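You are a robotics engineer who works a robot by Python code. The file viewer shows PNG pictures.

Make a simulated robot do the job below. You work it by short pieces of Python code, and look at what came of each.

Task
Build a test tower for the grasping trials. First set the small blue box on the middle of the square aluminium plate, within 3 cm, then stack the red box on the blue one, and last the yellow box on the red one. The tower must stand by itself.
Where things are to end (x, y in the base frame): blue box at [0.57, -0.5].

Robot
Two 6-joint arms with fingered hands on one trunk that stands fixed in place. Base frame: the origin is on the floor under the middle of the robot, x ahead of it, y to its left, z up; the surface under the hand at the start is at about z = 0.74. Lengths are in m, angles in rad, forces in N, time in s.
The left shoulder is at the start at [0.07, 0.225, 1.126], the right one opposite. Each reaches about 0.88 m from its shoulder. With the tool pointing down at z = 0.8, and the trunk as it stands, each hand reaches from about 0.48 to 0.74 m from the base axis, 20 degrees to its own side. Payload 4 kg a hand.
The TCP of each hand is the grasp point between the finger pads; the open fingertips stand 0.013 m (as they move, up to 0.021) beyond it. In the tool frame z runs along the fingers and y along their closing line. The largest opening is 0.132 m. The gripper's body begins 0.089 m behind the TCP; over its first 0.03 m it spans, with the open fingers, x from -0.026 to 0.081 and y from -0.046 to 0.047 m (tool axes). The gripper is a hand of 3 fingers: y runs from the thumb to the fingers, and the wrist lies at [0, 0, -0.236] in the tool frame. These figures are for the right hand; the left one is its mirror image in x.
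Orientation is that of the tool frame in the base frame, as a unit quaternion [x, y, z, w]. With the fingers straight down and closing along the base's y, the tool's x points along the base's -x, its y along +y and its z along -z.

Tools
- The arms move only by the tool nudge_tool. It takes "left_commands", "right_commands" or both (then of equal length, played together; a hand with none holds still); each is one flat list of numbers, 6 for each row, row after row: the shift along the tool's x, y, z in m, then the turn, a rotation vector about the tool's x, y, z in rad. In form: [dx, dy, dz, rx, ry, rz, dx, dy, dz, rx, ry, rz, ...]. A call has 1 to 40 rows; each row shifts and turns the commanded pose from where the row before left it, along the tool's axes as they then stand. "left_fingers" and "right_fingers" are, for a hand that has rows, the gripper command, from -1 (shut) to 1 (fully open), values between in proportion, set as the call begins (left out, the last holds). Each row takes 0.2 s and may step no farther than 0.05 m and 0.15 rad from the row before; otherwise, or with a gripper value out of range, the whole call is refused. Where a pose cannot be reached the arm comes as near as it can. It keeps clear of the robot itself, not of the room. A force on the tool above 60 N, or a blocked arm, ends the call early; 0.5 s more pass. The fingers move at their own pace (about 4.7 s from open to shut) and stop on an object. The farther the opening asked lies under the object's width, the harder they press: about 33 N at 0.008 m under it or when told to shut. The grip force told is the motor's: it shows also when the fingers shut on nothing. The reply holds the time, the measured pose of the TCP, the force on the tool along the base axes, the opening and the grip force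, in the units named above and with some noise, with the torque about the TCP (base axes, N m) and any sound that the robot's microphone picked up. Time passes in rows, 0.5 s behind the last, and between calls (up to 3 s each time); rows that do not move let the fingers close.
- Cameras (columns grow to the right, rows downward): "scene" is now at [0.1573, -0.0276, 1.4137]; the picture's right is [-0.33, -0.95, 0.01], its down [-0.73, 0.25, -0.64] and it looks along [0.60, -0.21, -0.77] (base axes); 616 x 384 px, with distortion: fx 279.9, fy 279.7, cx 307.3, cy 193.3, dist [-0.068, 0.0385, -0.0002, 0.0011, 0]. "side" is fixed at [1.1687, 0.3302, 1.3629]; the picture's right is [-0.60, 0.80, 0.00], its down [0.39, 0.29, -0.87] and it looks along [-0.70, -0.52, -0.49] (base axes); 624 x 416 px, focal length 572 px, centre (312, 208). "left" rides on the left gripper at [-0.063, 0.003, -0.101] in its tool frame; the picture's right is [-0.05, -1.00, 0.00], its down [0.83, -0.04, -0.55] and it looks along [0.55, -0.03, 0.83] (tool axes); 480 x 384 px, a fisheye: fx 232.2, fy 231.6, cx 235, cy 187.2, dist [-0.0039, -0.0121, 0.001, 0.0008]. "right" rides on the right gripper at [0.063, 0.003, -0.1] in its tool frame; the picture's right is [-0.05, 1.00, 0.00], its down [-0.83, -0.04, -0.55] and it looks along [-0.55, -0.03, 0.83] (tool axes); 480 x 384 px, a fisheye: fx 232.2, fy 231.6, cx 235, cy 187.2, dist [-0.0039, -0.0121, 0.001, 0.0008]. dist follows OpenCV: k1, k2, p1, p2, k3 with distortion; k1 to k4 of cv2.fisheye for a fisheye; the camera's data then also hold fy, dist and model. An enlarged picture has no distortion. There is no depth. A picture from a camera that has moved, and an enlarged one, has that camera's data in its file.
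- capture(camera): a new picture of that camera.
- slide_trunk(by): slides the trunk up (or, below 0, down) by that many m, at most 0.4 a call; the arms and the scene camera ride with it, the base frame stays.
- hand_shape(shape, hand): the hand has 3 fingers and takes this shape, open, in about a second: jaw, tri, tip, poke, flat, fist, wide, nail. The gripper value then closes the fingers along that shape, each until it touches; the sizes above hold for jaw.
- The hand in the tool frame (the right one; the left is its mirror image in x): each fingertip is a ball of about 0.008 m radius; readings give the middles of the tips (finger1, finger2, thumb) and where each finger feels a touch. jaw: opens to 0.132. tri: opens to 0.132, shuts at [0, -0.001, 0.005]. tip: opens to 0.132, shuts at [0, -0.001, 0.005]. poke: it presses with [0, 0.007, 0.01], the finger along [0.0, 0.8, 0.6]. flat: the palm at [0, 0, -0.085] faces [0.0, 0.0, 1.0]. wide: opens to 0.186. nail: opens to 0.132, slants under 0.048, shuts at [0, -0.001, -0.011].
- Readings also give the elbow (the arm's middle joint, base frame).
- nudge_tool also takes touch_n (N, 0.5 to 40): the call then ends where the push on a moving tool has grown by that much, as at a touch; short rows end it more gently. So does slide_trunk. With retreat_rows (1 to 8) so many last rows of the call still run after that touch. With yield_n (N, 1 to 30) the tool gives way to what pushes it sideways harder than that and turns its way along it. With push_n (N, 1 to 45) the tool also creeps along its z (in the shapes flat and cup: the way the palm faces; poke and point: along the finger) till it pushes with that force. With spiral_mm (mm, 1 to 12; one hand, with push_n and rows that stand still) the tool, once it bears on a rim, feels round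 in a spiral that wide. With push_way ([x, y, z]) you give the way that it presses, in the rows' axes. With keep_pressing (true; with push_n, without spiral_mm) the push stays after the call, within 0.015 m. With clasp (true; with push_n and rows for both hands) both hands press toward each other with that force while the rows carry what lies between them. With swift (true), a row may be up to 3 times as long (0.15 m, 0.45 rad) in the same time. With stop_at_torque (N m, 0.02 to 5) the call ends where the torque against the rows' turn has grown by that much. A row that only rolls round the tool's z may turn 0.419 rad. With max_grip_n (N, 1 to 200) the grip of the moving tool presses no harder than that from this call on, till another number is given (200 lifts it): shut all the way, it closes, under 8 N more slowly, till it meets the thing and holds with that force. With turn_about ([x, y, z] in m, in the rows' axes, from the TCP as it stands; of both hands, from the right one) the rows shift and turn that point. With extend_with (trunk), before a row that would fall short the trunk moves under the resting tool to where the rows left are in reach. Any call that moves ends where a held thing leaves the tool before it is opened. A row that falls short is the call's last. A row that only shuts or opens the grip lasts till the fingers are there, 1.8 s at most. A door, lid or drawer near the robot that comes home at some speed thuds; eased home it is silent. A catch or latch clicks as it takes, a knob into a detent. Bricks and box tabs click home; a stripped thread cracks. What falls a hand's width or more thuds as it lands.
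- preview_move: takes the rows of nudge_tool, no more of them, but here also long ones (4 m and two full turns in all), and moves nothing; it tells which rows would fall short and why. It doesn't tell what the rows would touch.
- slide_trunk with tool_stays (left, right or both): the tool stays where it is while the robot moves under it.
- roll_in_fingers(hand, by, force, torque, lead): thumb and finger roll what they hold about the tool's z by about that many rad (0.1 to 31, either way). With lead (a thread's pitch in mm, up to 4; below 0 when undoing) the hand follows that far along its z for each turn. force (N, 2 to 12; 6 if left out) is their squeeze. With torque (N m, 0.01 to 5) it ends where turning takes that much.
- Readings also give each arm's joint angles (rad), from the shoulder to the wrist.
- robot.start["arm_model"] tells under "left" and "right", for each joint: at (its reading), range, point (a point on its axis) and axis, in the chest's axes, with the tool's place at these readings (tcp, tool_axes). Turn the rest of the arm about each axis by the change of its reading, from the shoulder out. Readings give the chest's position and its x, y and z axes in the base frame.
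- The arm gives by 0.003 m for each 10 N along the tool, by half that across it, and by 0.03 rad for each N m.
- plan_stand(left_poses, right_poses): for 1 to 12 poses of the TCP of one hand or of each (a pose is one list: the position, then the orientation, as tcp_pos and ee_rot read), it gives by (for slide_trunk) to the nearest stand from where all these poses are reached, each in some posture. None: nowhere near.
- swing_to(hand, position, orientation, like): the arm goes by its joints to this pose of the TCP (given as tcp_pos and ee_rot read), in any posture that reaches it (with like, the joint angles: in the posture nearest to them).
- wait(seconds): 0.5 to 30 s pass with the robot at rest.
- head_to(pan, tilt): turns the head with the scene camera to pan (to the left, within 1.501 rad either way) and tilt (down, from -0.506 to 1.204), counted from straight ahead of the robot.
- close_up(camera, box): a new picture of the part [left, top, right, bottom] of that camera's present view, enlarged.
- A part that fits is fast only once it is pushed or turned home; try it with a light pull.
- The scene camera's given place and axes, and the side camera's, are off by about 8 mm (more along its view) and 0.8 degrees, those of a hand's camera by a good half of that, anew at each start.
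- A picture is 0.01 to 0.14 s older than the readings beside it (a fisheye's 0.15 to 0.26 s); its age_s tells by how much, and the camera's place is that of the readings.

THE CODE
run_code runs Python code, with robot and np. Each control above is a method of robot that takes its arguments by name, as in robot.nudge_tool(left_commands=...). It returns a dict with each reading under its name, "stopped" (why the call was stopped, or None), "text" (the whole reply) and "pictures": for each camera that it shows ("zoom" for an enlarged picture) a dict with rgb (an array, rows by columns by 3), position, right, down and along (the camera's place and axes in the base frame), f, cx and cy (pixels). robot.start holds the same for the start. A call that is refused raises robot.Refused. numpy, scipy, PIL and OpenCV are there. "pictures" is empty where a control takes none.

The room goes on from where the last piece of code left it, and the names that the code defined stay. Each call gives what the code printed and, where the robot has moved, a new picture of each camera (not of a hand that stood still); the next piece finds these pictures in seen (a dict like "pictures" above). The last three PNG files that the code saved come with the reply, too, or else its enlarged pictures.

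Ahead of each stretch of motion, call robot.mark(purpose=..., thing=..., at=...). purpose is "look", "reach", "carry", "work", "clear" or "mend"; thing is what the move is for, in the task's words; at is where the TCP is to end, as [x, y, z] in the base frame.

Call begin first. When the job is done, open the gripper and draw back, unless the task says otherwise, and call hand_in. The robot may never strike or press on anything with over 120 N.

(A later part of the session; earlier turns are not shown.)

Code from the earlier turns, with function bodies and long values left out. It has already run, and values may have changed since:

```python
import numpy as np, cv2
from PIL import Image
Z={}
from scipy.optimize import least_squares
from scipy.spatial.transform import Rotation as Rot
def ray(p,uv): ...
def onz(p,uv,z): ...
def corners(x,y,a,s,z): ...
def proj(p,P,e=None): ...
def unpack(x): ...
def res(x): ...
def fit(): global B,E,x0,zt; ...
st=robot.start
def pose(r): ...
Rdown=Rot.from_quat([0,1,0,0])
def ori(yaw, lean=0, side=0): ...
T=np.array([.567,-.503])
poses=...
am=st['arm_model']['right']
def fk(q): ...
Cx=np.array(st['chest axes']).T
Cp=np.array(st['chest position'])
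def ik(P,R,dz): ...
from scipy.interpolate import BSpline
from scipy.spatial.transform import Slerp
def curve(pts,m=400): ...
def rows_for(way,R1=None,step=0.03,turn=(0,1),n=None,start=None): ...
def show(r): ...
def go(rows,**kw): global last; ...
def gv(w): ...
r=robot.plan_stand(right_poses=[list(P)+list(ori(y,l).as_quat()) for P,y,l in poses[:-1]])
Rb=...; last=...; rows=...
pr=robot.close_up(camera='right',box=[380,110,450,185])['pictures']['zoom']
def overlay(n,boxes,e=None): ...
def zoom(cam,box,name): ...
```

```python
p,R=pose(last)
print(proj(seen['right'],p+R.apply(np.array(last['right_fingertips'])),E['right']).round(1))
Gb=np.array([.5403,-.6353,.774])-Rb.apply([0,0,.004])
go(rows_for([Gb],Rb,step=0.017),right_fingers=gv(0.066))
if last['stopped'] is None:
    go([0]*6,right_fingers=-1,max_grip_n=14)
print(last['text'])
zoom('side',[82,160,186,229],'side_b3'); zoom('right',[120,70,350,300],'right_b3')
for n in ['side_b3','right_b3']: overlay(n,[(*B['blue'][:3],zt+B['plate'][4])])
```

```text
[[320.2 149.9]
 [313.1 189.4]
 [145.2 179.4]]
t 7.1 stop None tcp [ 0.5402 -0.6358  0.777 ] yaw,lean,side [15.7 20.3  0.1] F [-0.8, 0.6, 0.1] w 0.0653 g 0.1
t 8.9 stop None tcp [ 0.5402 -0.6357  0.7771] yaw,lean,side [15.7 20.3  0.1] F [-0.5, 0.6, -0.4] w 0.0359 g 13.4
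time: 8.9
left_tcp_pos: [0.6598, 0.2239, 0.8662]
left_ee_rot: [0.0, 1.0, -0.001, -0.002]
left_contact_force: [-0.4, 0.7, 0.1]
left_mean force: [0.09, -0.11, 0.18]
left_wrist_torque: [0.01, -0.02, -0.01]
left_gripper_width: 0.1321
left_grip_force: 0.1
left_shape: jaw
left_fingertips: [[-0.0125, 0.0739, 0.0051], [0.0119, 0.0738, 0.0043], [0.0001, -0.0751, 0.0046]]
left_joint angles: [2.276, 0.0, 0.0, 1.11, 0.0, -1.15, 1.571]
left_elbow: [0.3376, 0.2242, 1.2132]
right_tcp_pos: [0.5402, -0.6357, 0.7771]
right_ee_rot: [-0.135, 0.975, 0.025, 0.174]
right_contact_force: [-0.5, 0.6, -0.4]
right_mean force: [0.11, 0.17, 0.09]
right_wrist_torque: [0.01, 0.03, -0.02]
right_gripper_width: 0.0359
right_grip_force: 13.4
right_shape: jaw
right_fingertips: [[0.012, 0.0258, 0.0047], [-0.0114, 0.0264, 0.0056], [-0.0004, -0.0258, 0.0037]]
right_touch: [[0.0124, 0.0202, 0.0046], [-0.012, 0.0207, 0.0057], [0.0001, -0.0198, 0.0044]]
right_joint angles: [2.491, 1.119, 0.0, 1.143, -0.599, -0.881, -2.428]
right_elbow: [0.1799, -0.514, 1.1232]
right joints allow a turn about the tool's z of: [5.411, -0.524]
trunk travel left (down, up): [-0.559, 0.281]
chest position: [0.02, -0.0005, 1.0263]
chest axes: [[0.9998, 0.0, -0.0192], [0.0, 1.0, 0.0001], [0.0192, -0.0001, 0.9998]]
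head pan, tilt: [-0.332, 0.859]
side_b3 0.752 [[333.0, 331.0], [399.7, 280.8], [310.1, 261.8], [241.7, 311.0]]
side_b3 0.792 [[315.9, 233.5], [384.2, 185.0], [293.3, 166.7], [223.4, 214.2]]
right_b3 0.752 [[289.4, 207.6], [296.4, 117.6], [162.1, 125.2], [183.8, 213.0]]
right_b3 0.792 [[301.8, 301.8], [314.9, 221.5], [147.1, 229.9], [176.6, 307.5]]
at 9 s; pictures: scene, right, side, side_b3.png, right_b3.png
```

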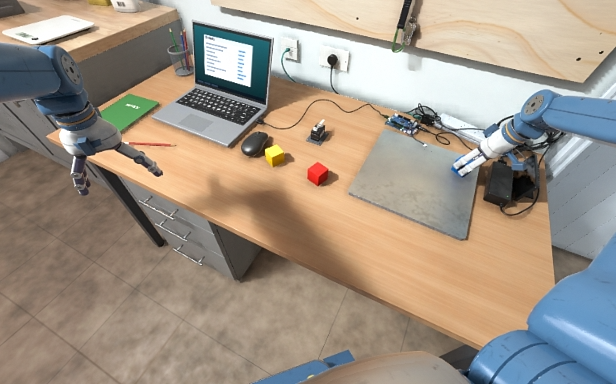

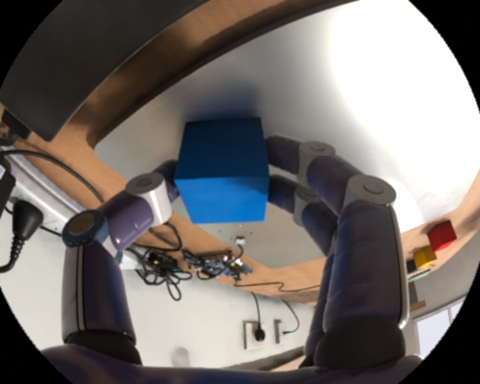

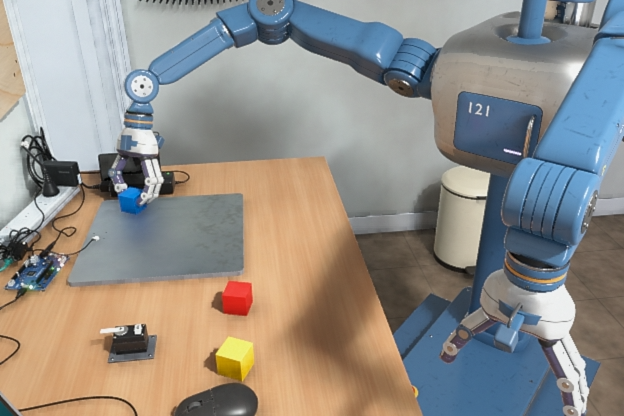

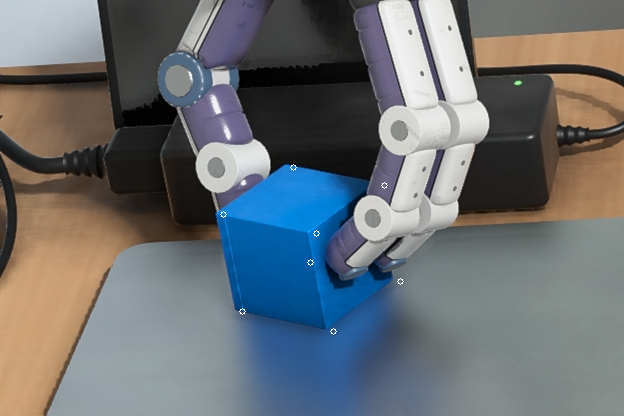

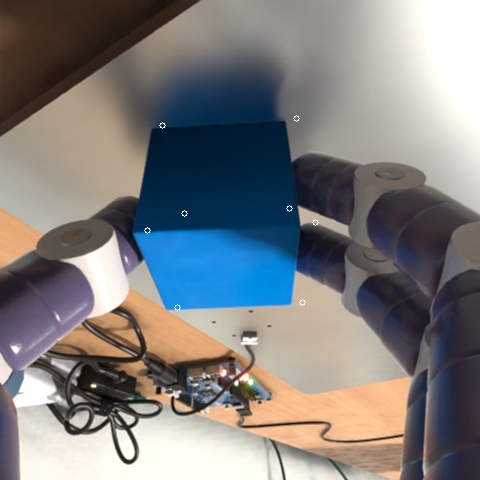

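```python
pg,Rg=pose(last); grasp_b=(pg,Rg)
Pb=np.array([*T,pg[2]])
rows=rows_for([pg+[0,0,.04],Pb+[0,0,.04],Pb+[0,0,.004]],ori(15.7,20.3,0.1),step=0.025)
pv=robot.preview_move(right_commands=rows); print(pv['text'])
if 'every row is in reach' in pv['text']:
    robot.mark(purpose='carry',thing='blue box',at=[float(v) for v in Pb])
    go(rows)
    if last['stopped'] is None:
        p,R=pose(last)
        d=list(R.inv().apply([0,0,-.002]))+[0,0,0]
        go([float(v) for v in d]*4,touch_n=2.5)
        print(last['text'])
zoom('side',[105,180,209,249],'side_b4'); zoom('right',[120,70,350,300],'right_b4');
```

```text
every row is in reach
right fingertips at the last pose, as now bent (base frame): [[0.551, -0.481, 0.771], [0.573, -0.475, 0.779], [0.576, -0.529, 0.777]]
t 10.8 stop stopped in row 8 (right hand): the held thing left the tool; the commanded pose is now the measured one tcp [ 0.564  -0.5238  0.8087] yaw,lean,side [15.8 20.2 -0.6] F [0.5, -1.1, -1.5] w 0.0139 g 0.1
at 11 s; pictures: scene, right, side, side_b4.png, right_b4.png
```

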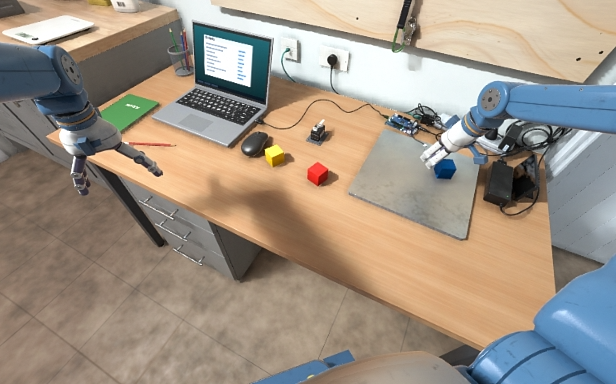

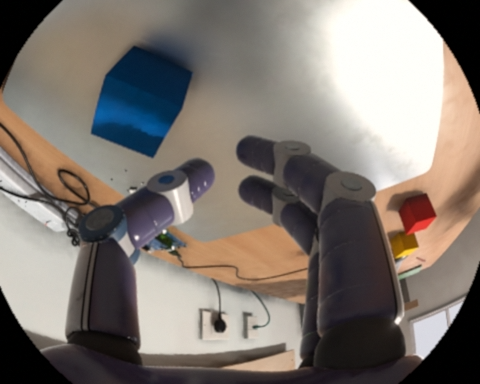

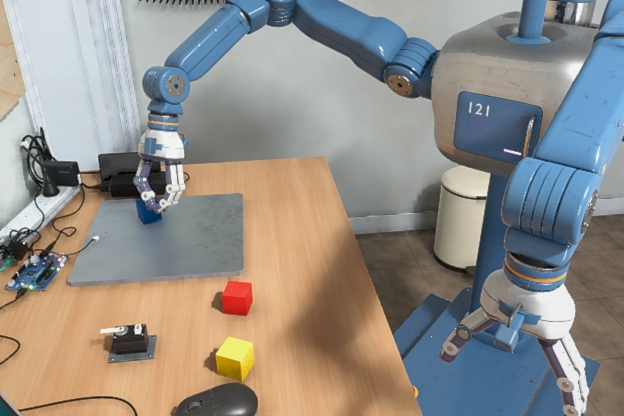

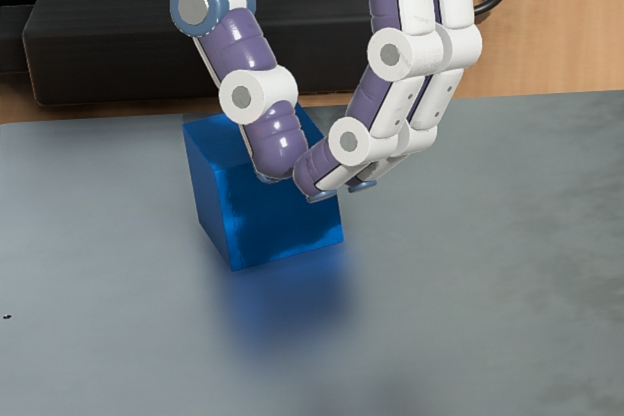

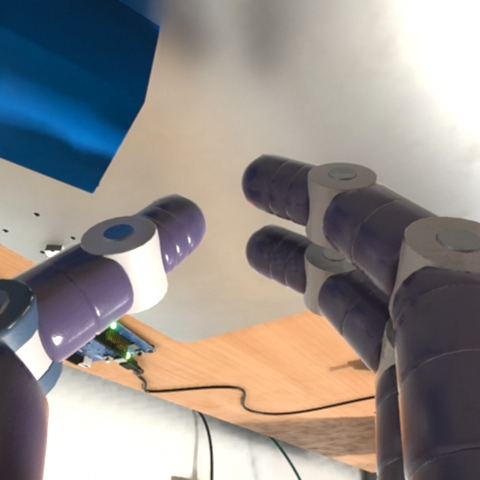

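```python
print(last['text'])
zoom('scene',[395,137,497,201],'scene_b5'); zoom('right',[80,35,210,165],'right_b5'); zoom('side',[120,190,180,230],'side_b5');
```

```text
time: 10.8
left_tcp_pos: [0.6599, 0.2242, 0.8659]
left_ee_rot: [0.0, 1.0, -0.001, -0.002]
left_contact_force: [0.2, -0.5, -0.2]
left_wrist_torque: [0.01, -0.01, -0.01]
left_gripper_width: 0.1321
left_grip_force: 0.1
left_shape: jaw
left_fingertips: [[-0.0125, 0.0739, 0.0051], [0.0119, 0.0738, 0.0043], [0.0001, -0.0751, 0.0046]]
left_joint angles: [2.278, 0.0, 0.0, 1.11, 0.0, -1.15, 1.571]
left_elbow: [0.3376, 0.2242, 1.2132]
right_tcp_pos: [0.564, -0.5238, 0.8087]
right_ee_rot: [-0.134, 0.975, 0.019, 0.174]
right_contact_force: [0.5, -1.1, -1.5]
right_wrist_torque: [0.0, -0.01, 0.0]
right_gripper_width: 0.0139
right_grip_force: 0.1
right_shape: jaw
right_fingertips: [[0.0117, 0.0136, 0.0047], [-0.0123, 0.0139, 0.0051], [0.0003, -0.0148, 0.0031]]
right_joint angles: [2.663, 1.026, 0.0, 1.51, -0.85, -0.777, -1.991]
right_elbow: [0.172, -0.5044, 1.1633]
right joints allow a turn about the tool's z of: [5.061, -0.873]
trunk travel left (down, up): [-0.56, 0.28]
chest position: [0.0197, 0.0003, 1.0259]
chest axes: [[0.9998, 0.0, -0.0194], [0.0, 1.0, -0.0003], [0.0194, 0.0003, 0.9998]]
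head pan, tilt: [-0.332, 0.859]
stopped in row 8 (right hand): the held thing left the tool; the commanded pose is now the measured one
at 11 s; pictures: scene_b5.png, right_b5.png, side_b5.png
```

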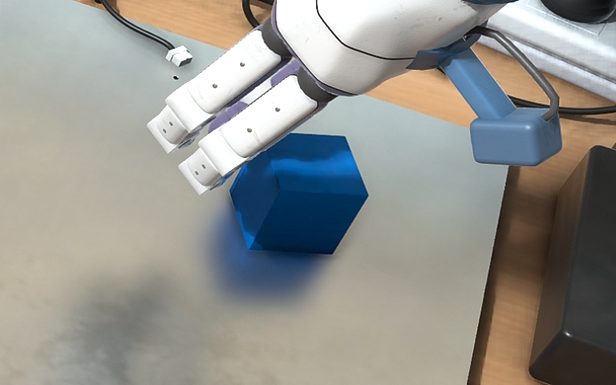

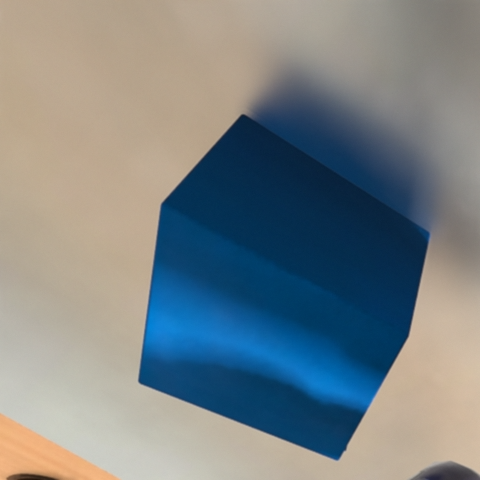

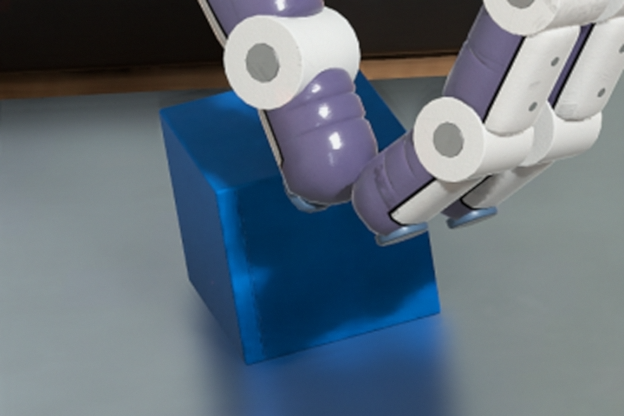

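```python
def fitbox(ob,z0,fitz=False,s=.0396,h=.0395):
    P=np.array([onz(Z[n],q,z0+t*h) for n,t,pts in ob for q in pts])
    c=P.mean(0); best=None
    for a0 in np.radians([0,22,45,67]):
        def f(v):
            r=[]
            for n,t,pts in ob:
                U=proj(Z[n],corners(v[0],v[1],v[2],s,v[3]+t*h),E[n.split('_')[0]])
                for q in pts:
                    d=U-q; i=np.argmin(np.linalg.norm(d,axis=1))
                    dep=(np.r_[v[:2],z0]-Z[n]['position'])@Z[n]['along']
                    r+=list(d[i]*dep/Z[n]['f']*1000)
            r.append((v[3]-z0)*(100 if fitz else 1e5))
            return r
        so=least_squares(f,[c[0],c[1],a0,z0],x_scale=[.01,.01,.3,.01])
        if best is None or so.cost<best.cost: best=so
    v=best.x; print(np.round(v[[0,1,3]],4),'yaw',round(np.degrees(v[2])%90,1),'rms mm',round(float(np.sqrt(np.mean(best.fun**2))),2)); return v
o1=[('right_b5',0,[(244,114),(430,235)]),('right_b5',1,[(162,204),(410,336),(340,460),(139,382)])]
o2=[('scene_b5',1,[(368,196),(345,135),(277,191)]),('scene_b5',0,[(332,254),(248,250),(229,193)])]
o3=[('side_b5',1,[(160,111),(216,189)]),('side_b5',0,[(190,282),(246,365),(440,313)])]
zp=zt+B['plate'][4]
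for o in (o1,o2,o3): fitbox(o,zp)
vb=fitbox(o1+o2+o3,zp,True)
fitbox([('right_r2',0,[(54,225),(201,154)]),('right_r2',1,[(162,271),(348,190),(334,321),(167,386)])],zt)
```

```text
[ 0.546  -0.5771  0.7523] yaw 67.7 rms mm 0.26
[ 0.5469 -0.5768  0.7523] yaw 68.0 rms mm 0.64
[ 0.5473 -0.5774  0.7523] yaw 68.1 rms mm 0.26
[ 0.5468 -0.5775  0.7517] yaw 67.7 rms mm 0.59
[ 0.641  -0.2295  0.7426] yaw 28.6 rms mm 0.4
at 11 s; pictures: none, as the robot has not moved
```

```python
for q,cp,tcp in [([2.663, 1.026, 0.0, 1.51, -0.85, -0.777, -1.991],[0.0197, 0.0003, 1.0259],[0.564, -0.5238, 0.8087]),([2.491, 1.119, 0.0, 1.143, -0.599, -0.881, -2.428],[0.02, -0.0005, 1.0263],[0.5402, -0.6357, 0.7771])]:
    print(np.array(tcp)-(cp+Cx@fk(q)[0]))
def pvw(P,R1):
    p,R=pose(last)
    row=np.r_[R.inv().apply(np.array(P)-p),(R.inv()*R1).as_rotvec()]
    return robot.preview_move(right_commands=[float(v) for v in row])['text'].split('right fingertips')[0][:230].replace('\n',' | ')
for l in (0,5,10,20): print('blue',l,pvw([.5465,-.5772,.775],ori(-22.2,l)))
for l in (0,10): print('red',l,pvw([.641,-.2325,.765],ori(28.3,l)))
for l in (15,20,25): print('yellow',l,pvw([.746,-.138,.765],ori(17,l)),pvw([.728,-.143,.83],ori(17,l)))
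for y in (-22,0,15):
    for l in (10,20):
        for P in ([*T,.89],[.545,-.495,.93]): print(y,l,P,pvw(P,ori(y,l)))
```

```text
[ 0.01842852 -0.00123526 -0.00924477]
[ 0.01791525  0.00072935 -0.01117378]
blue 0 every row is in reach | 
blue 5 every row is in reach | 
blue 10 every row is in reach | 
blue 20 every row is in reach | 
red 0 every row is in reach | 
red 10 every row is in reach | 
yellow 15 every row is in reach |  every row is in reach | 
yellow 20 every row is in reach |  every row is in reach | 
yellow 25 every row is in reach |  every row is in reach | 
-22 10 [np.float64(0.567), np.float64(-0.503), 0.89] every row is in reach | 
-22 10 [0.545, -0.495, 0.93] every row is in reach | 
-22 20 [np.float64(0.567), np.float64(-0.503), 0.89] every row is in reach | 
-22 20 [0.545, -0.495, 0.93] every row is in reach | 
0 10 [np.float64(0.567), np.float64(-0.503), 0.89] every row is in reach | 
0 10 [0.545, -0.495, 0.93] every row is in reach | 
0 20 [np.float64(0.567), np.float64(-0.503), 0.89] every row is in reach | 
0 20 [0.545, -0.495, 0.93] every row is in reach | 
15 10 [np.float64(0.567), np.float64(-0.503), 0.89] every row is in reach | 
15 10 [0.545, -0.495, 0.93] every row is in reach | 
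15 20 [np.float64(0.567), np.float64(-0.503), 0.89] every row is in reach | 
15 20 [0.545, -0.495, 0.93] every row is in reach |
at 11 s; pictures: scene, side
```

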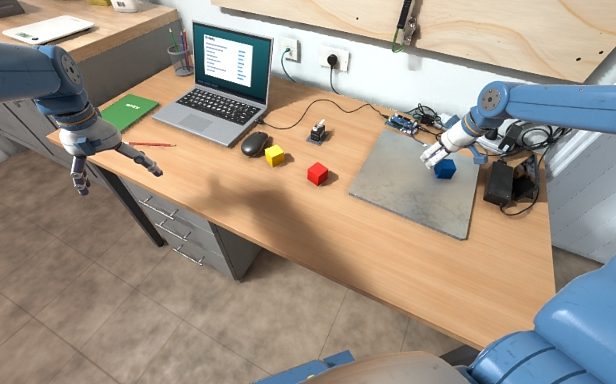

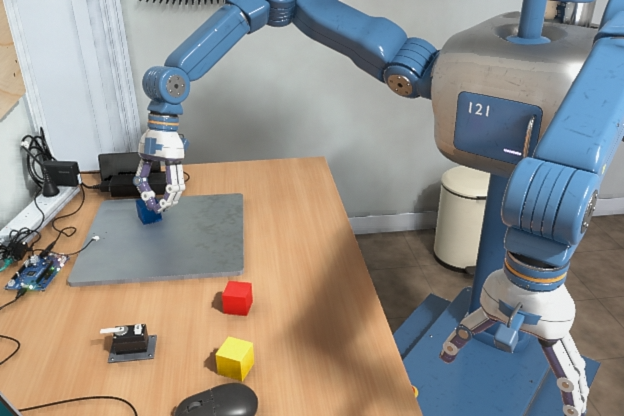

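```python
def tipover(n,r):
    p,R=pose(r); tips=p+R.apply(np.array(r['right_fingertips']))
    P=Z[n]; im=np.ascontiguousarray(P['rgb'].copy()); e=E[n.split('_')[0]]
    for t in tips:
        d=t-P['position']; d/=np.linalg.norm(d); a=np.cross(d,[0.3,0.2,1]); a/=np.linalg.norm(a); b=np.cross(d,a)
        th=np.linspace(0,2*np.pi,24,endpoint=False)
        U=proj(P,t+0.008*(np.outer(np.cos(th),a)+np.outer(np.sin(th),b)),e)
        for u in U: cv2.circle(im,(int(round(u[0])),int(round(u[1]))),1,(0,255,0),-1)
    Image.fromarray(im).save(n+'_t.png')
zoom('right',[165,105,295,235],'right_t')
for n in ['side_b5','scene_b5','right_t']: tipover(n,last)
```

```text
at 11 s; pictures: side_b5_t.png, scene_b5_t.png, right_t_t.png
```

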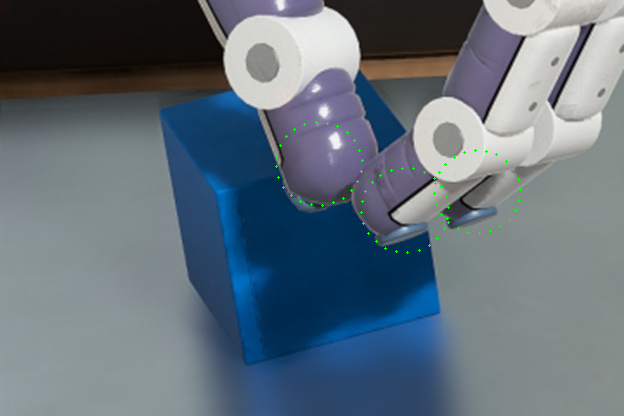

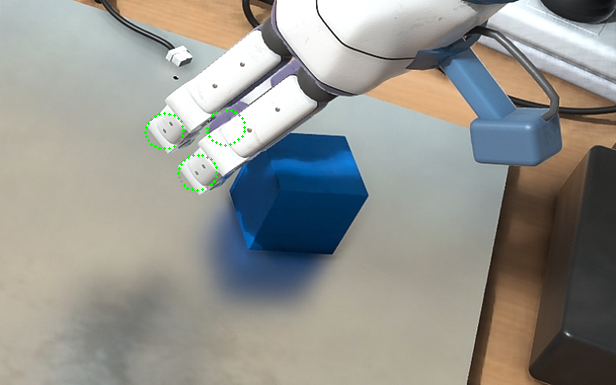

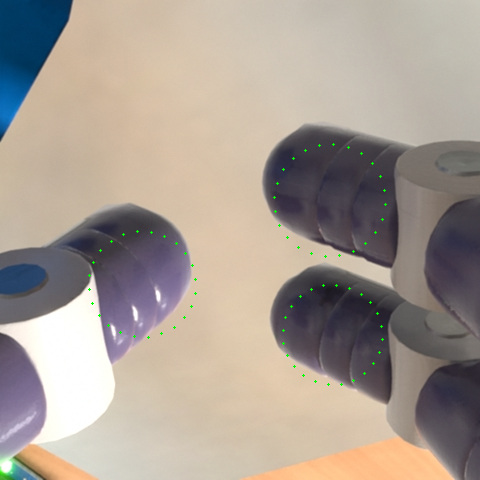

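```python
bias=np.array([.001,.002,0])
Rb2=ori(-22.2,0); G=np.array([.5465,-.5772,.7755])+bias
rows=rows_for([[.562,-.528,.845],G+[0,0,.07],G+[0,0,.04],G],Rb2,n=22,turn=(0.05,0.68))
pv=robot.preview_move(right_commands=rows); print(pv['text'])
# clearance of the tips to the box along the way, with the fingers opening at their pace
p,R=pose(last); Rbox=Rot.from_euler('z',-22.2,degrees=True); cl=[]
for i,rw in enumerate(np.reshape(rows,(-1,6))):
    p=p+R.apply(rw[:3]); R=R*Rot.from_rotvec(rw[3:]); w=min(.07,.014+.025*.2*(i+1))/2+.008
    t=Rbox.inv().apply(p+R.apply([[.012,w,.005],[-.012,w,.005],[0,-w,.005]])-[G[0],G[1],.772])
    cl.append(np.linalg.norm(np.maximum(abs(t)-.02,0),axis=1).min()-.008)
print(np.round(cl,3))
if 'every row is in reach' in pv['text'] and min(cl)>.008:
    robot.mark(purpose='mend',thing='blue box',at=[float(v) for v in G])
    go(rows,right_fingers=gv(.07))
    zoom('right',[120,70,350,300],'right_b6'); zoom('side',[105,175,200,238],'side_b6')
    for n in ['side_b6','right_b6']: overlay(n,[(*vb[:3],zp)])
```

```text
every row is in reach
right fingertips at the last pose, as now bent (base frame): [[0.54, -0.56, 0.77], [0.562, -0.569, 0.77], [0.543, -0.585, 0.771]]
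[0.017 0.016 0.017 0.019 0.022 0.028 0.034 0.038 0.039 0.039 0.039 0.036
 0.029 0.023 0.018 0.015 0.015 0.015 0.015 0.015 0.015 0.015]
t 16.5 stop None tcp [ 0.5472 -0.5743  0.7747] yaw,lean,side [-22.4  -0.1  -0.2] F [0.1, 0.1, -0.3] w 0.0701 g 0.0
side_b6 0.752 [[377.0, 296.8], [339.5, 244.4], [219.5, 275.3], [254.6, 329.3]]
side_b6 0.792 [[360.7, 188.8], [323.0, 138.3], [200.8, 168.1], [236.0, 220.2]]
right_b6 0.752 [[281.1, 145.8], [157.2, 152.4], [175.0, 254.0], [280.8, 249.1]]
right_b6 0.792 [[296.1, 203.4], [128.9, 211.7], [157.0, 331.0], [292.9, 325.4]]
at 17 s; pictures: scene, right, side, side_b6.png, right_b6.png
```

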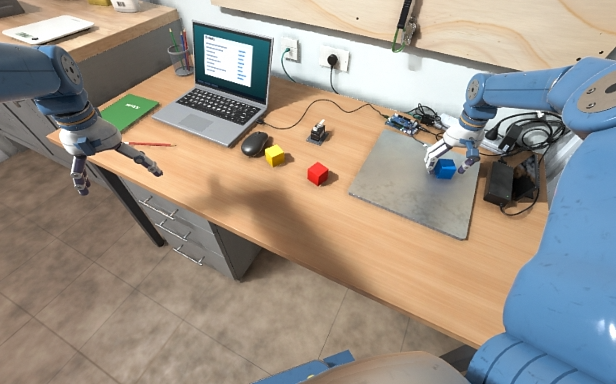

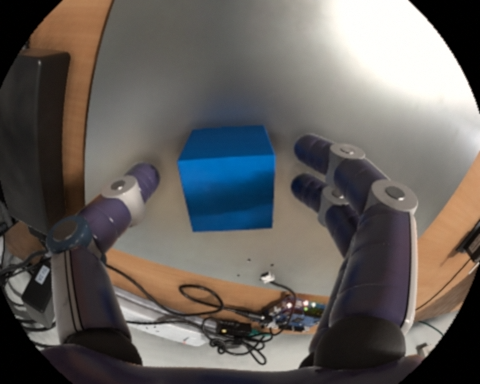

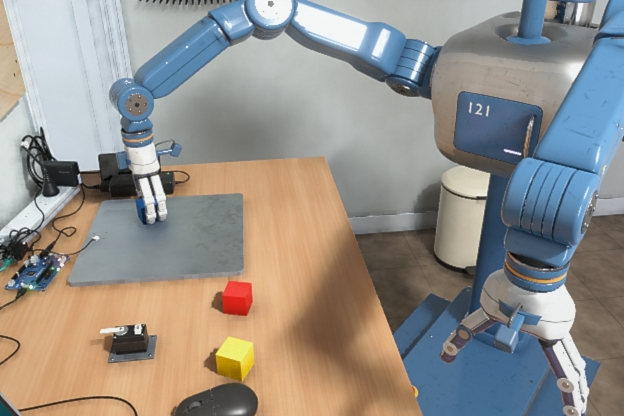

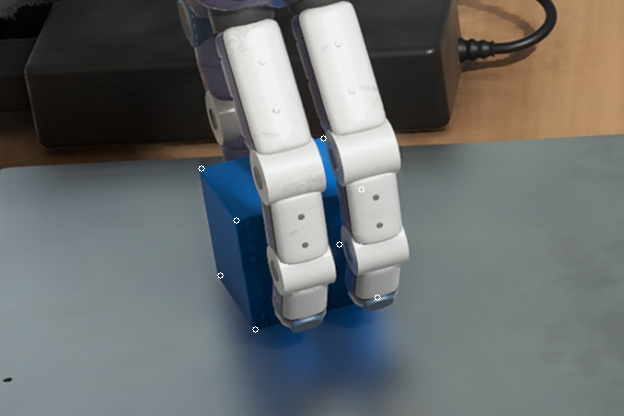

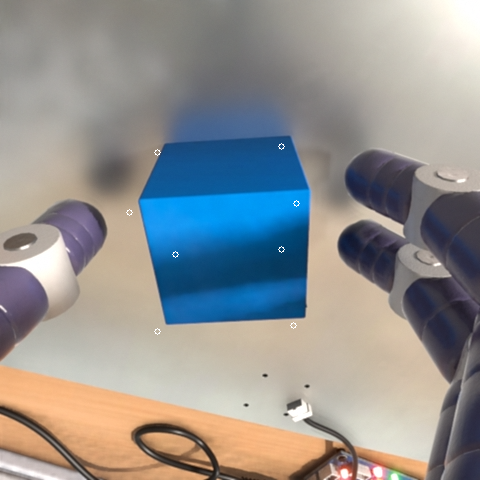

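```python
def tips():
    print('tips',last['right_fingertips'],'touch',last.get('right_touch'),'meanF',last.get('right_mean force'))
go([0]*6,right_fingers=-1,max_grip_n=8); tips()
zoom('right',[120,70,350,300],'right_b7')
pg,Rg=pose(last); Pb=np.array([*T,pg[2]])
if last['right_grip_force']>5 and len(last.get('right_touch',[]))==3:
    robot.mark(purpose='carry',thing='blue box',at=[float(v) for v in Pb])
    go(rows_for([pg+[0,0,.008]],n=3)+[0]*12); tips()
zoom('right',[120,70,350,300],'right_b8'); zoom('scene',[395,137,497,201],'scene_b8');
```

```text
t 18.5 stop None tcp [ 0.5472 -0.5744  0.7748] yaw,lean,side [-22.4  -0.1  -0.2] F [0.2, -0.1, 0.5] w 0.0362 g 8.3
tips [[0.0119, 0.0265, 0.0055], [-0.0121, 0.0261, 0.0049], [0.0002, -0.0259, 0.0048]] touch [[0.0124, 0.0208, 0.0052], [-0.0112, 0.0201, 0.0055], [-0.0001, -0.0198, 0.0038]] meanF [-0.07, -0.14, 0.14]
t 19.6 stop None tcp [ 0.5471 -0.5743  0.7836] yaw,lean,side [-22.4  -0.1  -0.2] F [0.9, -0.5, -0.8] w 0.0359 g 8.5
tips [[0.0119, 0.0265, 0.0055], [-0.0121, 0.0261, 0.0049], [0.0002, -0.0259, 0.0048]] touch [[0.0123, 0.0206, 0.0055], [-0.0109, 0.0201, 0.0052], [-0.0006, -0.0204, 0.0043]] meanF [-0.23, 0.06, -0.17]
at 20 s; pictures: scene, right, side, right_b7.png, right_b8.png, scene_b8.png
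```

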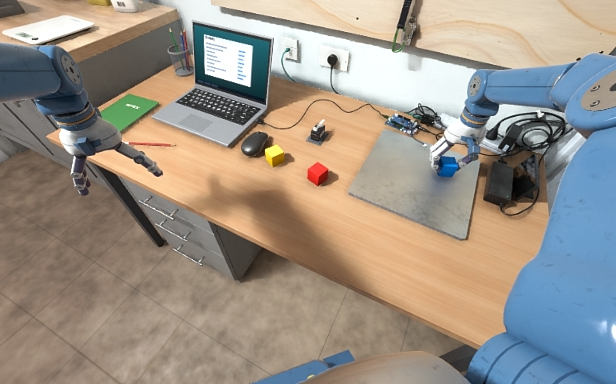

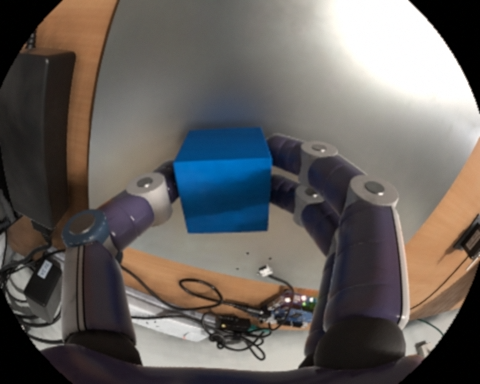

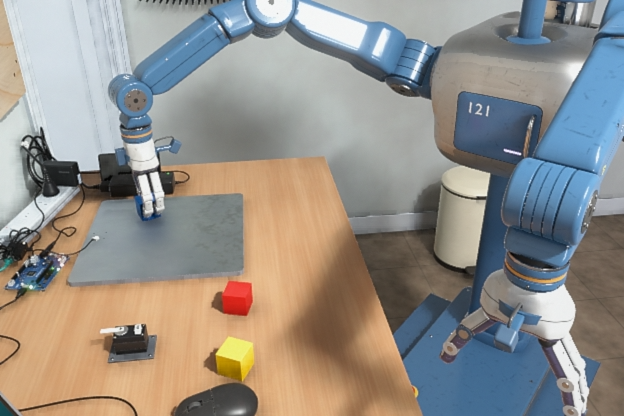

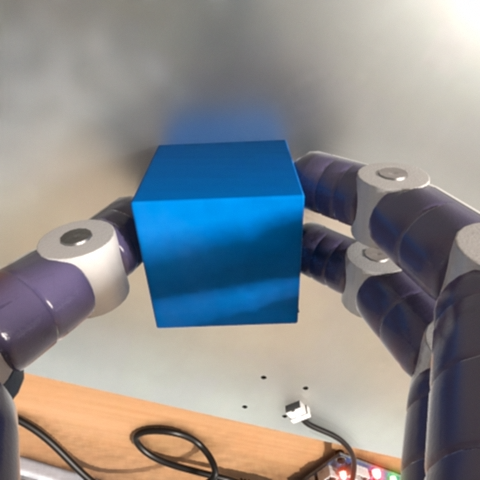

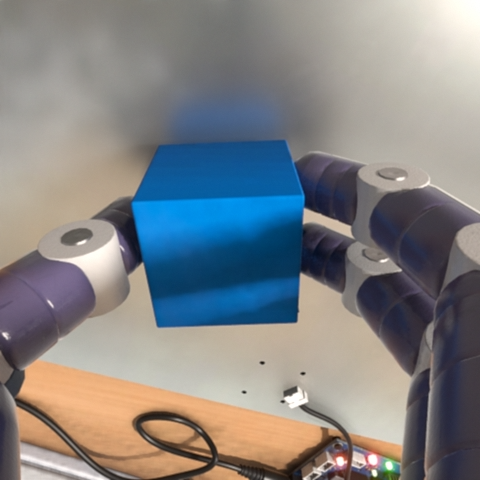

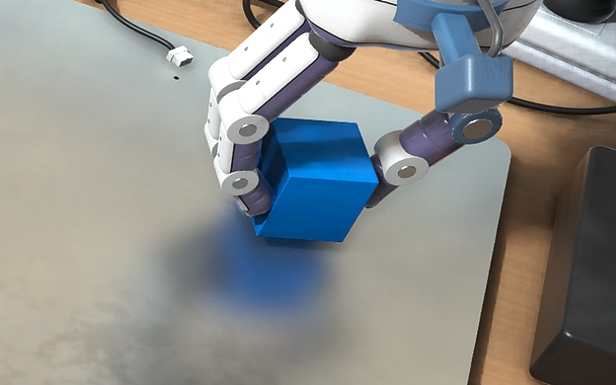

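```python
def touchdown(n=4,d=.0015,f=2.0):
    p,R=pose(last)
    return go([float(v) for v in list(R.inv().apply([0,0,-d]))+[0,0,0]]*n,touch_n=f)
go(rows_for([Pb+[-.003,-.01,.016],Pb+[0,0,.003]],step=0.014)); tips()
zoom('right',[120,70,350,300],'right_b9')
if last['stopped'] is None:
    touchdown(); tips()
zoom('right',[120,70,350,300],'right_b10'); zoom('scene',[370,137,472,201],'scene_b10');
```

```text
t 22.3 stop None tcp [ 0.5678 -0.5036  0.7783] yaw,lean,side [-22.4  -0.1  -0.1] F [-0.1, -0.4, -0.3] w 0.0359 g 8.1
tips [[0.0119, 0.0265, 0.0055], [-0.0121, 0.0261, 0.0049], [0.0002, -0.0259, 0.0048]] touch [[0.0118, 0.0216, 0.0047], [-0.0118, 0.0204, 0.0049], [0.0006, -0.0199, 0.004]] meanF None
t 23.7 stop stopped in row 4 (right hand): the force on the tool changed by as much as was asked; the commanded pose now lies on the row's line, as far along as the tool got tcp [ 0.5674 -0.5034  0.7746] yaw,lean,side [-22.4  -0.1  -0.1] F [-0.3, -0.1, -0.4] w 0.0359 g 8.6
tips [[0.0119, 0.0265, 0.0055], [-0.0121, 0.0261, 0.0049], [0.0002, -0.0259, 0.0048]] touch [[0.012, 0.0212, 0.0048], [-0.0108, 0.0193, 0.0046], [-0.0004, -0.0204, 0.004]] meanF None
at 24 s; pictures: scene, right, side, right_b9.png, right_b10.png, scene_b10.png
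```

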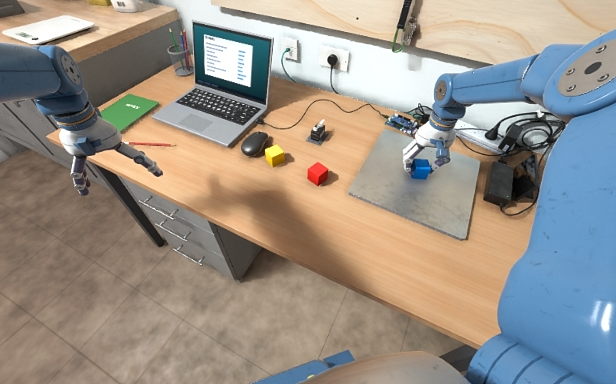

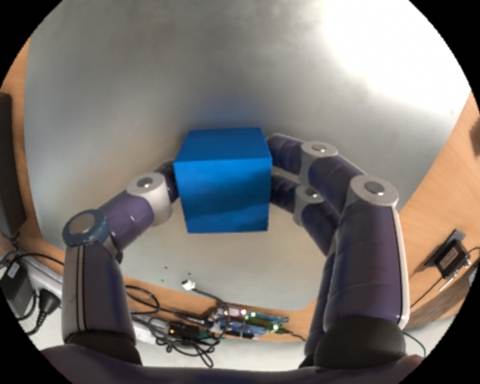

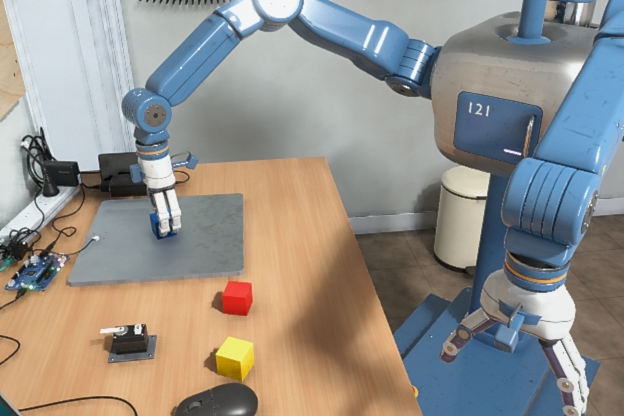

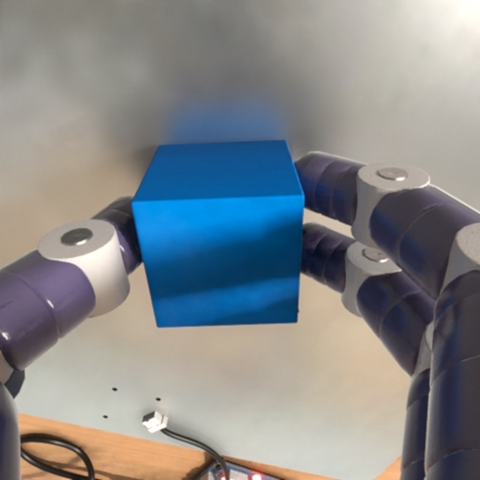

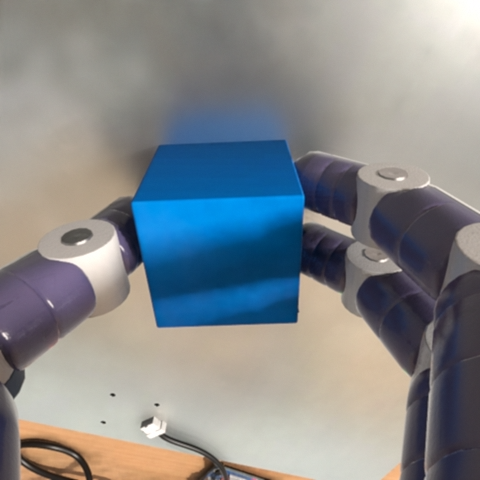

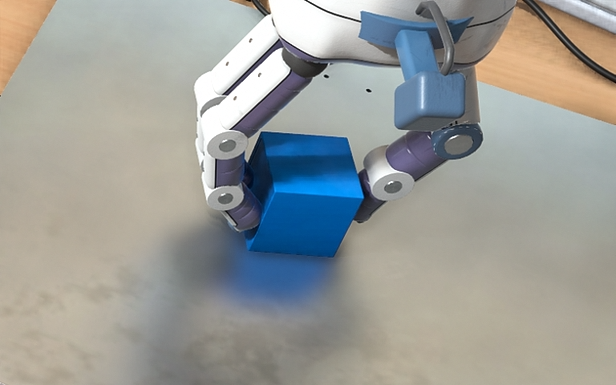

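```python
pB,RB=pose(last)
ref=fitbox([('right_b10',1,[(133,201),(303,194),(157,327),(298,323)]),('right_b10',0,[(159,145),(286,141)])],zp,True)
ref_t=RB.inv().apply(np.array([ref[0],ref[1],ref[3]+.02])-pB); print('held box in tool frame as the hand camera sees it',ref_t.round(4))
Rr=ori(28.4,0); Gr=np.array([.6415,-.231,.7655])
up=pB+[0,0,.045]
rows=rows_for([pB+[0,0,.04],pB+[0,0,.085],Gr+[0,0,.095],Gr+[0,0,.048]],Rr,step=.035,turn=(.13,.9))
pv=robot.preview_move(right_commands=rows); print(pv['text'])
if 'every row is in reach' in pv['text']:
    robot.mark(purpose='clear',thing='blue box',at=[float(v) for v in pB])
    go([0]*6,right_fingers=gv(.07))
    if last['right_gripper_width']>.06:
        robot.mark(purpose='reach',thing='red box',at=[float(v) for v in Gr])
        go(rows)
zoom('right',[150,60,320,230],'right_r3'); overlay('right_r3',[(*Gr[:2],np.radians(28.4),zt)])
zoom('side',[115,190,219,259],'side_b11'); overlay('side_b11',[(*T,np.radians(-22.3),zp)])
```

```text
[ 0.5656 -0.5055  0.753 ] yaw 66.8 rms mm 0.41
held box in tool frame as the hand camera sees it [ 0.0009 -0.0026  0.0016]
every row is in reach
right fingertips at the last pose, as now bent (base frame): [[0.617, -0.213, 0.808], [0.639, -0.203, 0.808], [0.653, -0.254, 0.809]]
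t 24.9 stop None tcp [ 0.5678 -0.5036  0.7743] yaw,lean,side [-22.4  -0.1  -0.2] F [-0.2, 0.3, -0.6] w 0.0696 g 0.0
t 28.8 stop None tcp [ 0.6407 -0.2313  0.8138] yaw,lean,side [28.5  0.1 -0.3] F [0.9, -0.8, -1.0] w 0.0702 g 0.0
right_r3 0.743 [[296.4, 284.7], [297.0, 163.8], [165.2, 170.8], [179.9, 290.2]]
right_r3 0.782 [[308.5, 345.9], [311.2, 205.2], [146.9, 213.6], [167.2, 352.2]]
side_b11 0.752 [[267.8, 305.5], [383.4, 273.0], [345.0, 220.6], [231.9, 251.5]]
side_b11 0.792 [[251.7, 202.7], [369.5, 171.3], [330.9, 120.6], [215.5, 150.5]]
at 29 s; pictures: scene, right, side, right_r3.png, side_b11.png
```

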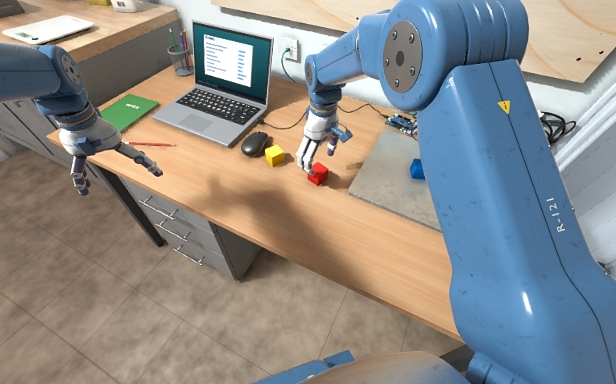

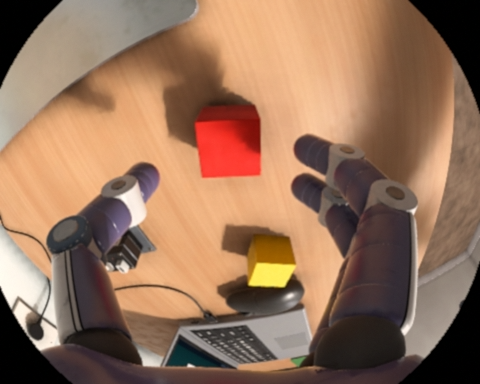

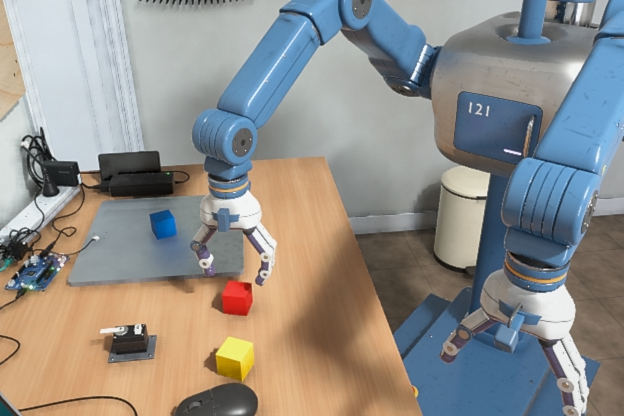

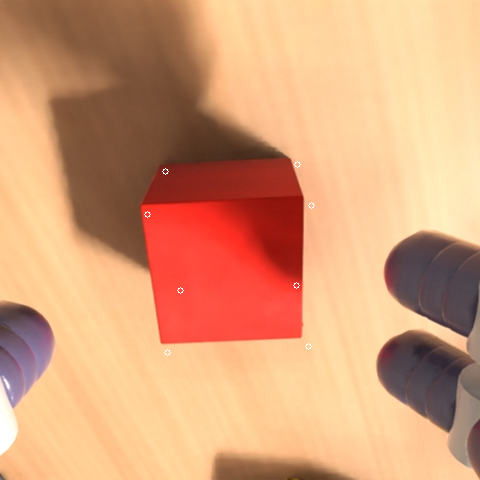

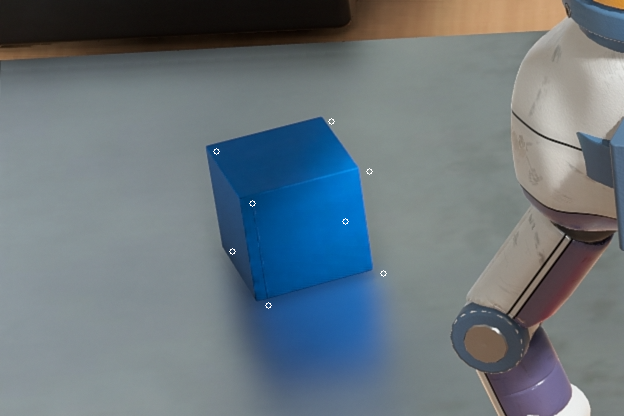

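```python
vB=fitbox([('side_b11',1,[(206,146),(322,116),(359,166),(240,198)]),('side_b11',0,[(256,301),(372,269),(223,247)])],zp)
vr=fitbox([('right_r3',1,[(141,205),(304,196),(301,337),(161,343)]),('right_r3',0,[(160,164),(291,158)])],zt,True)
Rr=ori(np.degrees(vr[2])%90+0.3,0)
Gr=np.array([vr[0],vr[1],vr[3]+.02])-Rr.apply(ref_t); print(Gr)
if np.linalg.norm(Gr-[.6415,-.231,.7655])<.006:
    go(rows_for([Gr],Rr,step=.016))
    if last['stopped'] is None:
        go([0]*6,right_fingers=-1,max_grip_n=8); tips()
zoom('right',[120,70,350,300],'right_r4'); zoom('side',[185,255,289,324],'side_r4');
```

```text
[ 0.5671 -0.5081  0.7523] yaw 67.0 rms mm 0.18
[ 0.6411 -0.2332  0.74  ] yaw 28.2 rms mm 0.14
[ 0.64059046 -0.23044016  0.7616032 ]
t 30.3 stop None tcp [ 0.6413 -0.2291  0.7616] yaw,lean,side [28.6  0.1  0.3] F [0.6, 0.7, 0.5] w 0.0702 g 0.0
t 32.0 stop None tcp [ 0.6414 -0.229   0.7615] yaw,lean,side [28.6  0.1  0.3] F [-0.5, -0.1, 0.0] w 0.0366 g 7.5
tips [[0.0116, 0.027, 0.0055], [-0.0112, 0.0265, 0.0055], [0.0001, -0.0262, 0.0044]] touch [[0.0121, 0.0205, 0.0049], [-0.0107, 0.0209, 0.0052], [0.0002, -0.0179, 0.004]] meanF [-0.12, 0.08, 0.3]
at 32 s; pictures: scene, right, side, right_r4.png, side_r4.png
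```

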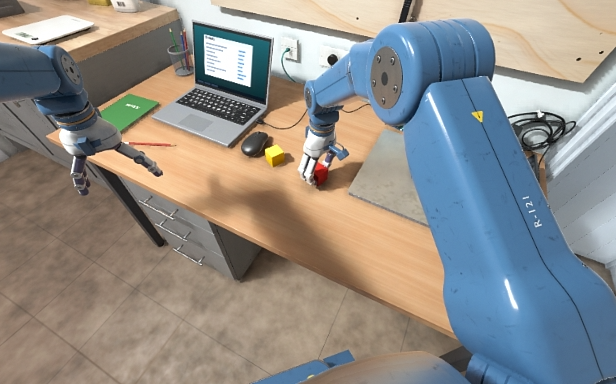

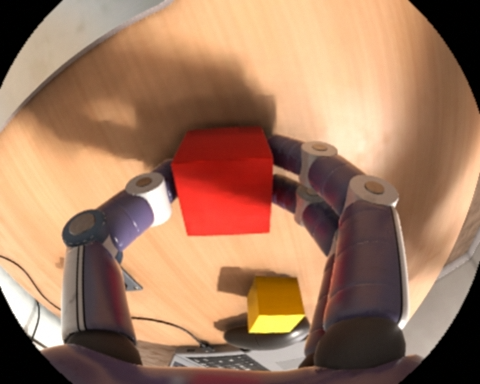

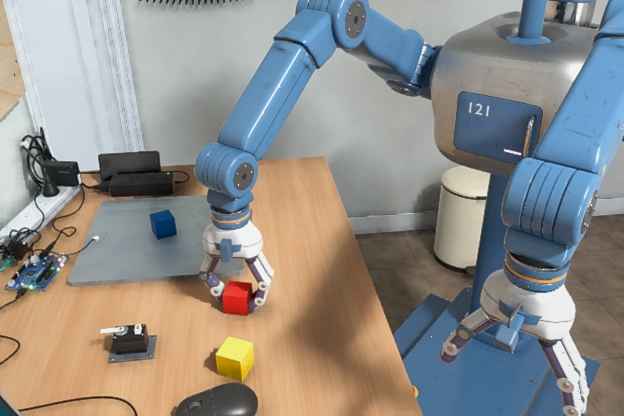

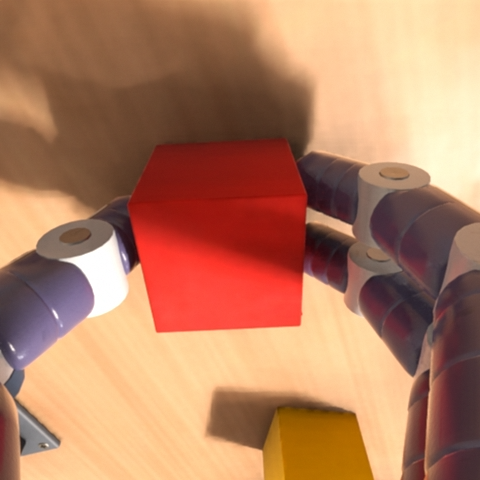

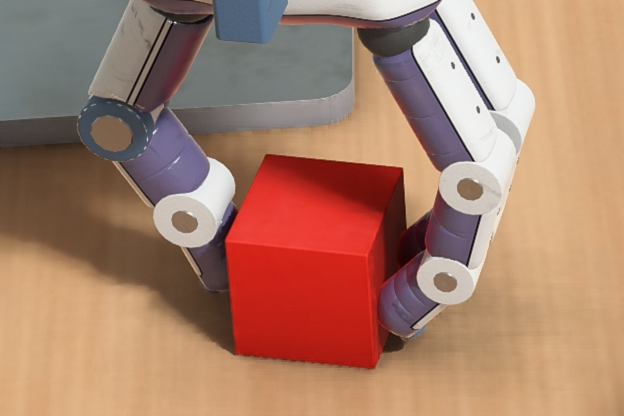

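```python
pg,Rg=pose(last)
Pr=np.array([.5676,-.5035,pB[2]+.037])
Rp=Rot.from_euler('z',-22.4-28.6,degrees=True)*Rg
rows=rows_for([pg+[0,0,.085],Pr+[0,0,.055],Pr+[0,0,.013]],Rp,step=.027,turn=(.08,.88))
pv=robot.preview_move(right_commands=rows); print(pv['text'])
if 'every row is in reach' in pv['text']:
    robot.mark(purpose='carry',thing='red box',at=[float(v) for v in Pr])
    go(rows); tips()
zoom('right',[120,70,350,300],'right_r5'); zoom('side',[110,180,214,249],'side_r5'); zoom('scene',[370,127,472,191],'scene_r5');
```

```text
every row is in reach
right fingertips at the last pose, as now bent (base frame): [[0.565, -0.475, 0.82], [0.587, -0.484, 0.82], [0.556, -0.528, 0.821]]
t 36.4 stop None tcp [ 0.5643 -0.5033  0.8239] yaw,lean,side [-22.5  -0.1   0.3] F [0.1, -0.1, -0.4] w 0.0365 g 7.4
tips [[0.0116, 0.027, 0.0055], [-0.0112, 0.0265, 0.0055], [0.0001, -0.0262, 0.0044]] touch [[0.0121, 0.0213, 0.0048], [-0.0113, 0.0213, 0.0047], [-0.0004, -0.0186, 0.0043]] meanF None
at 36 s; pictures: scene, right, side, right_r5.png, side_r5.png, scene_r5.png
```

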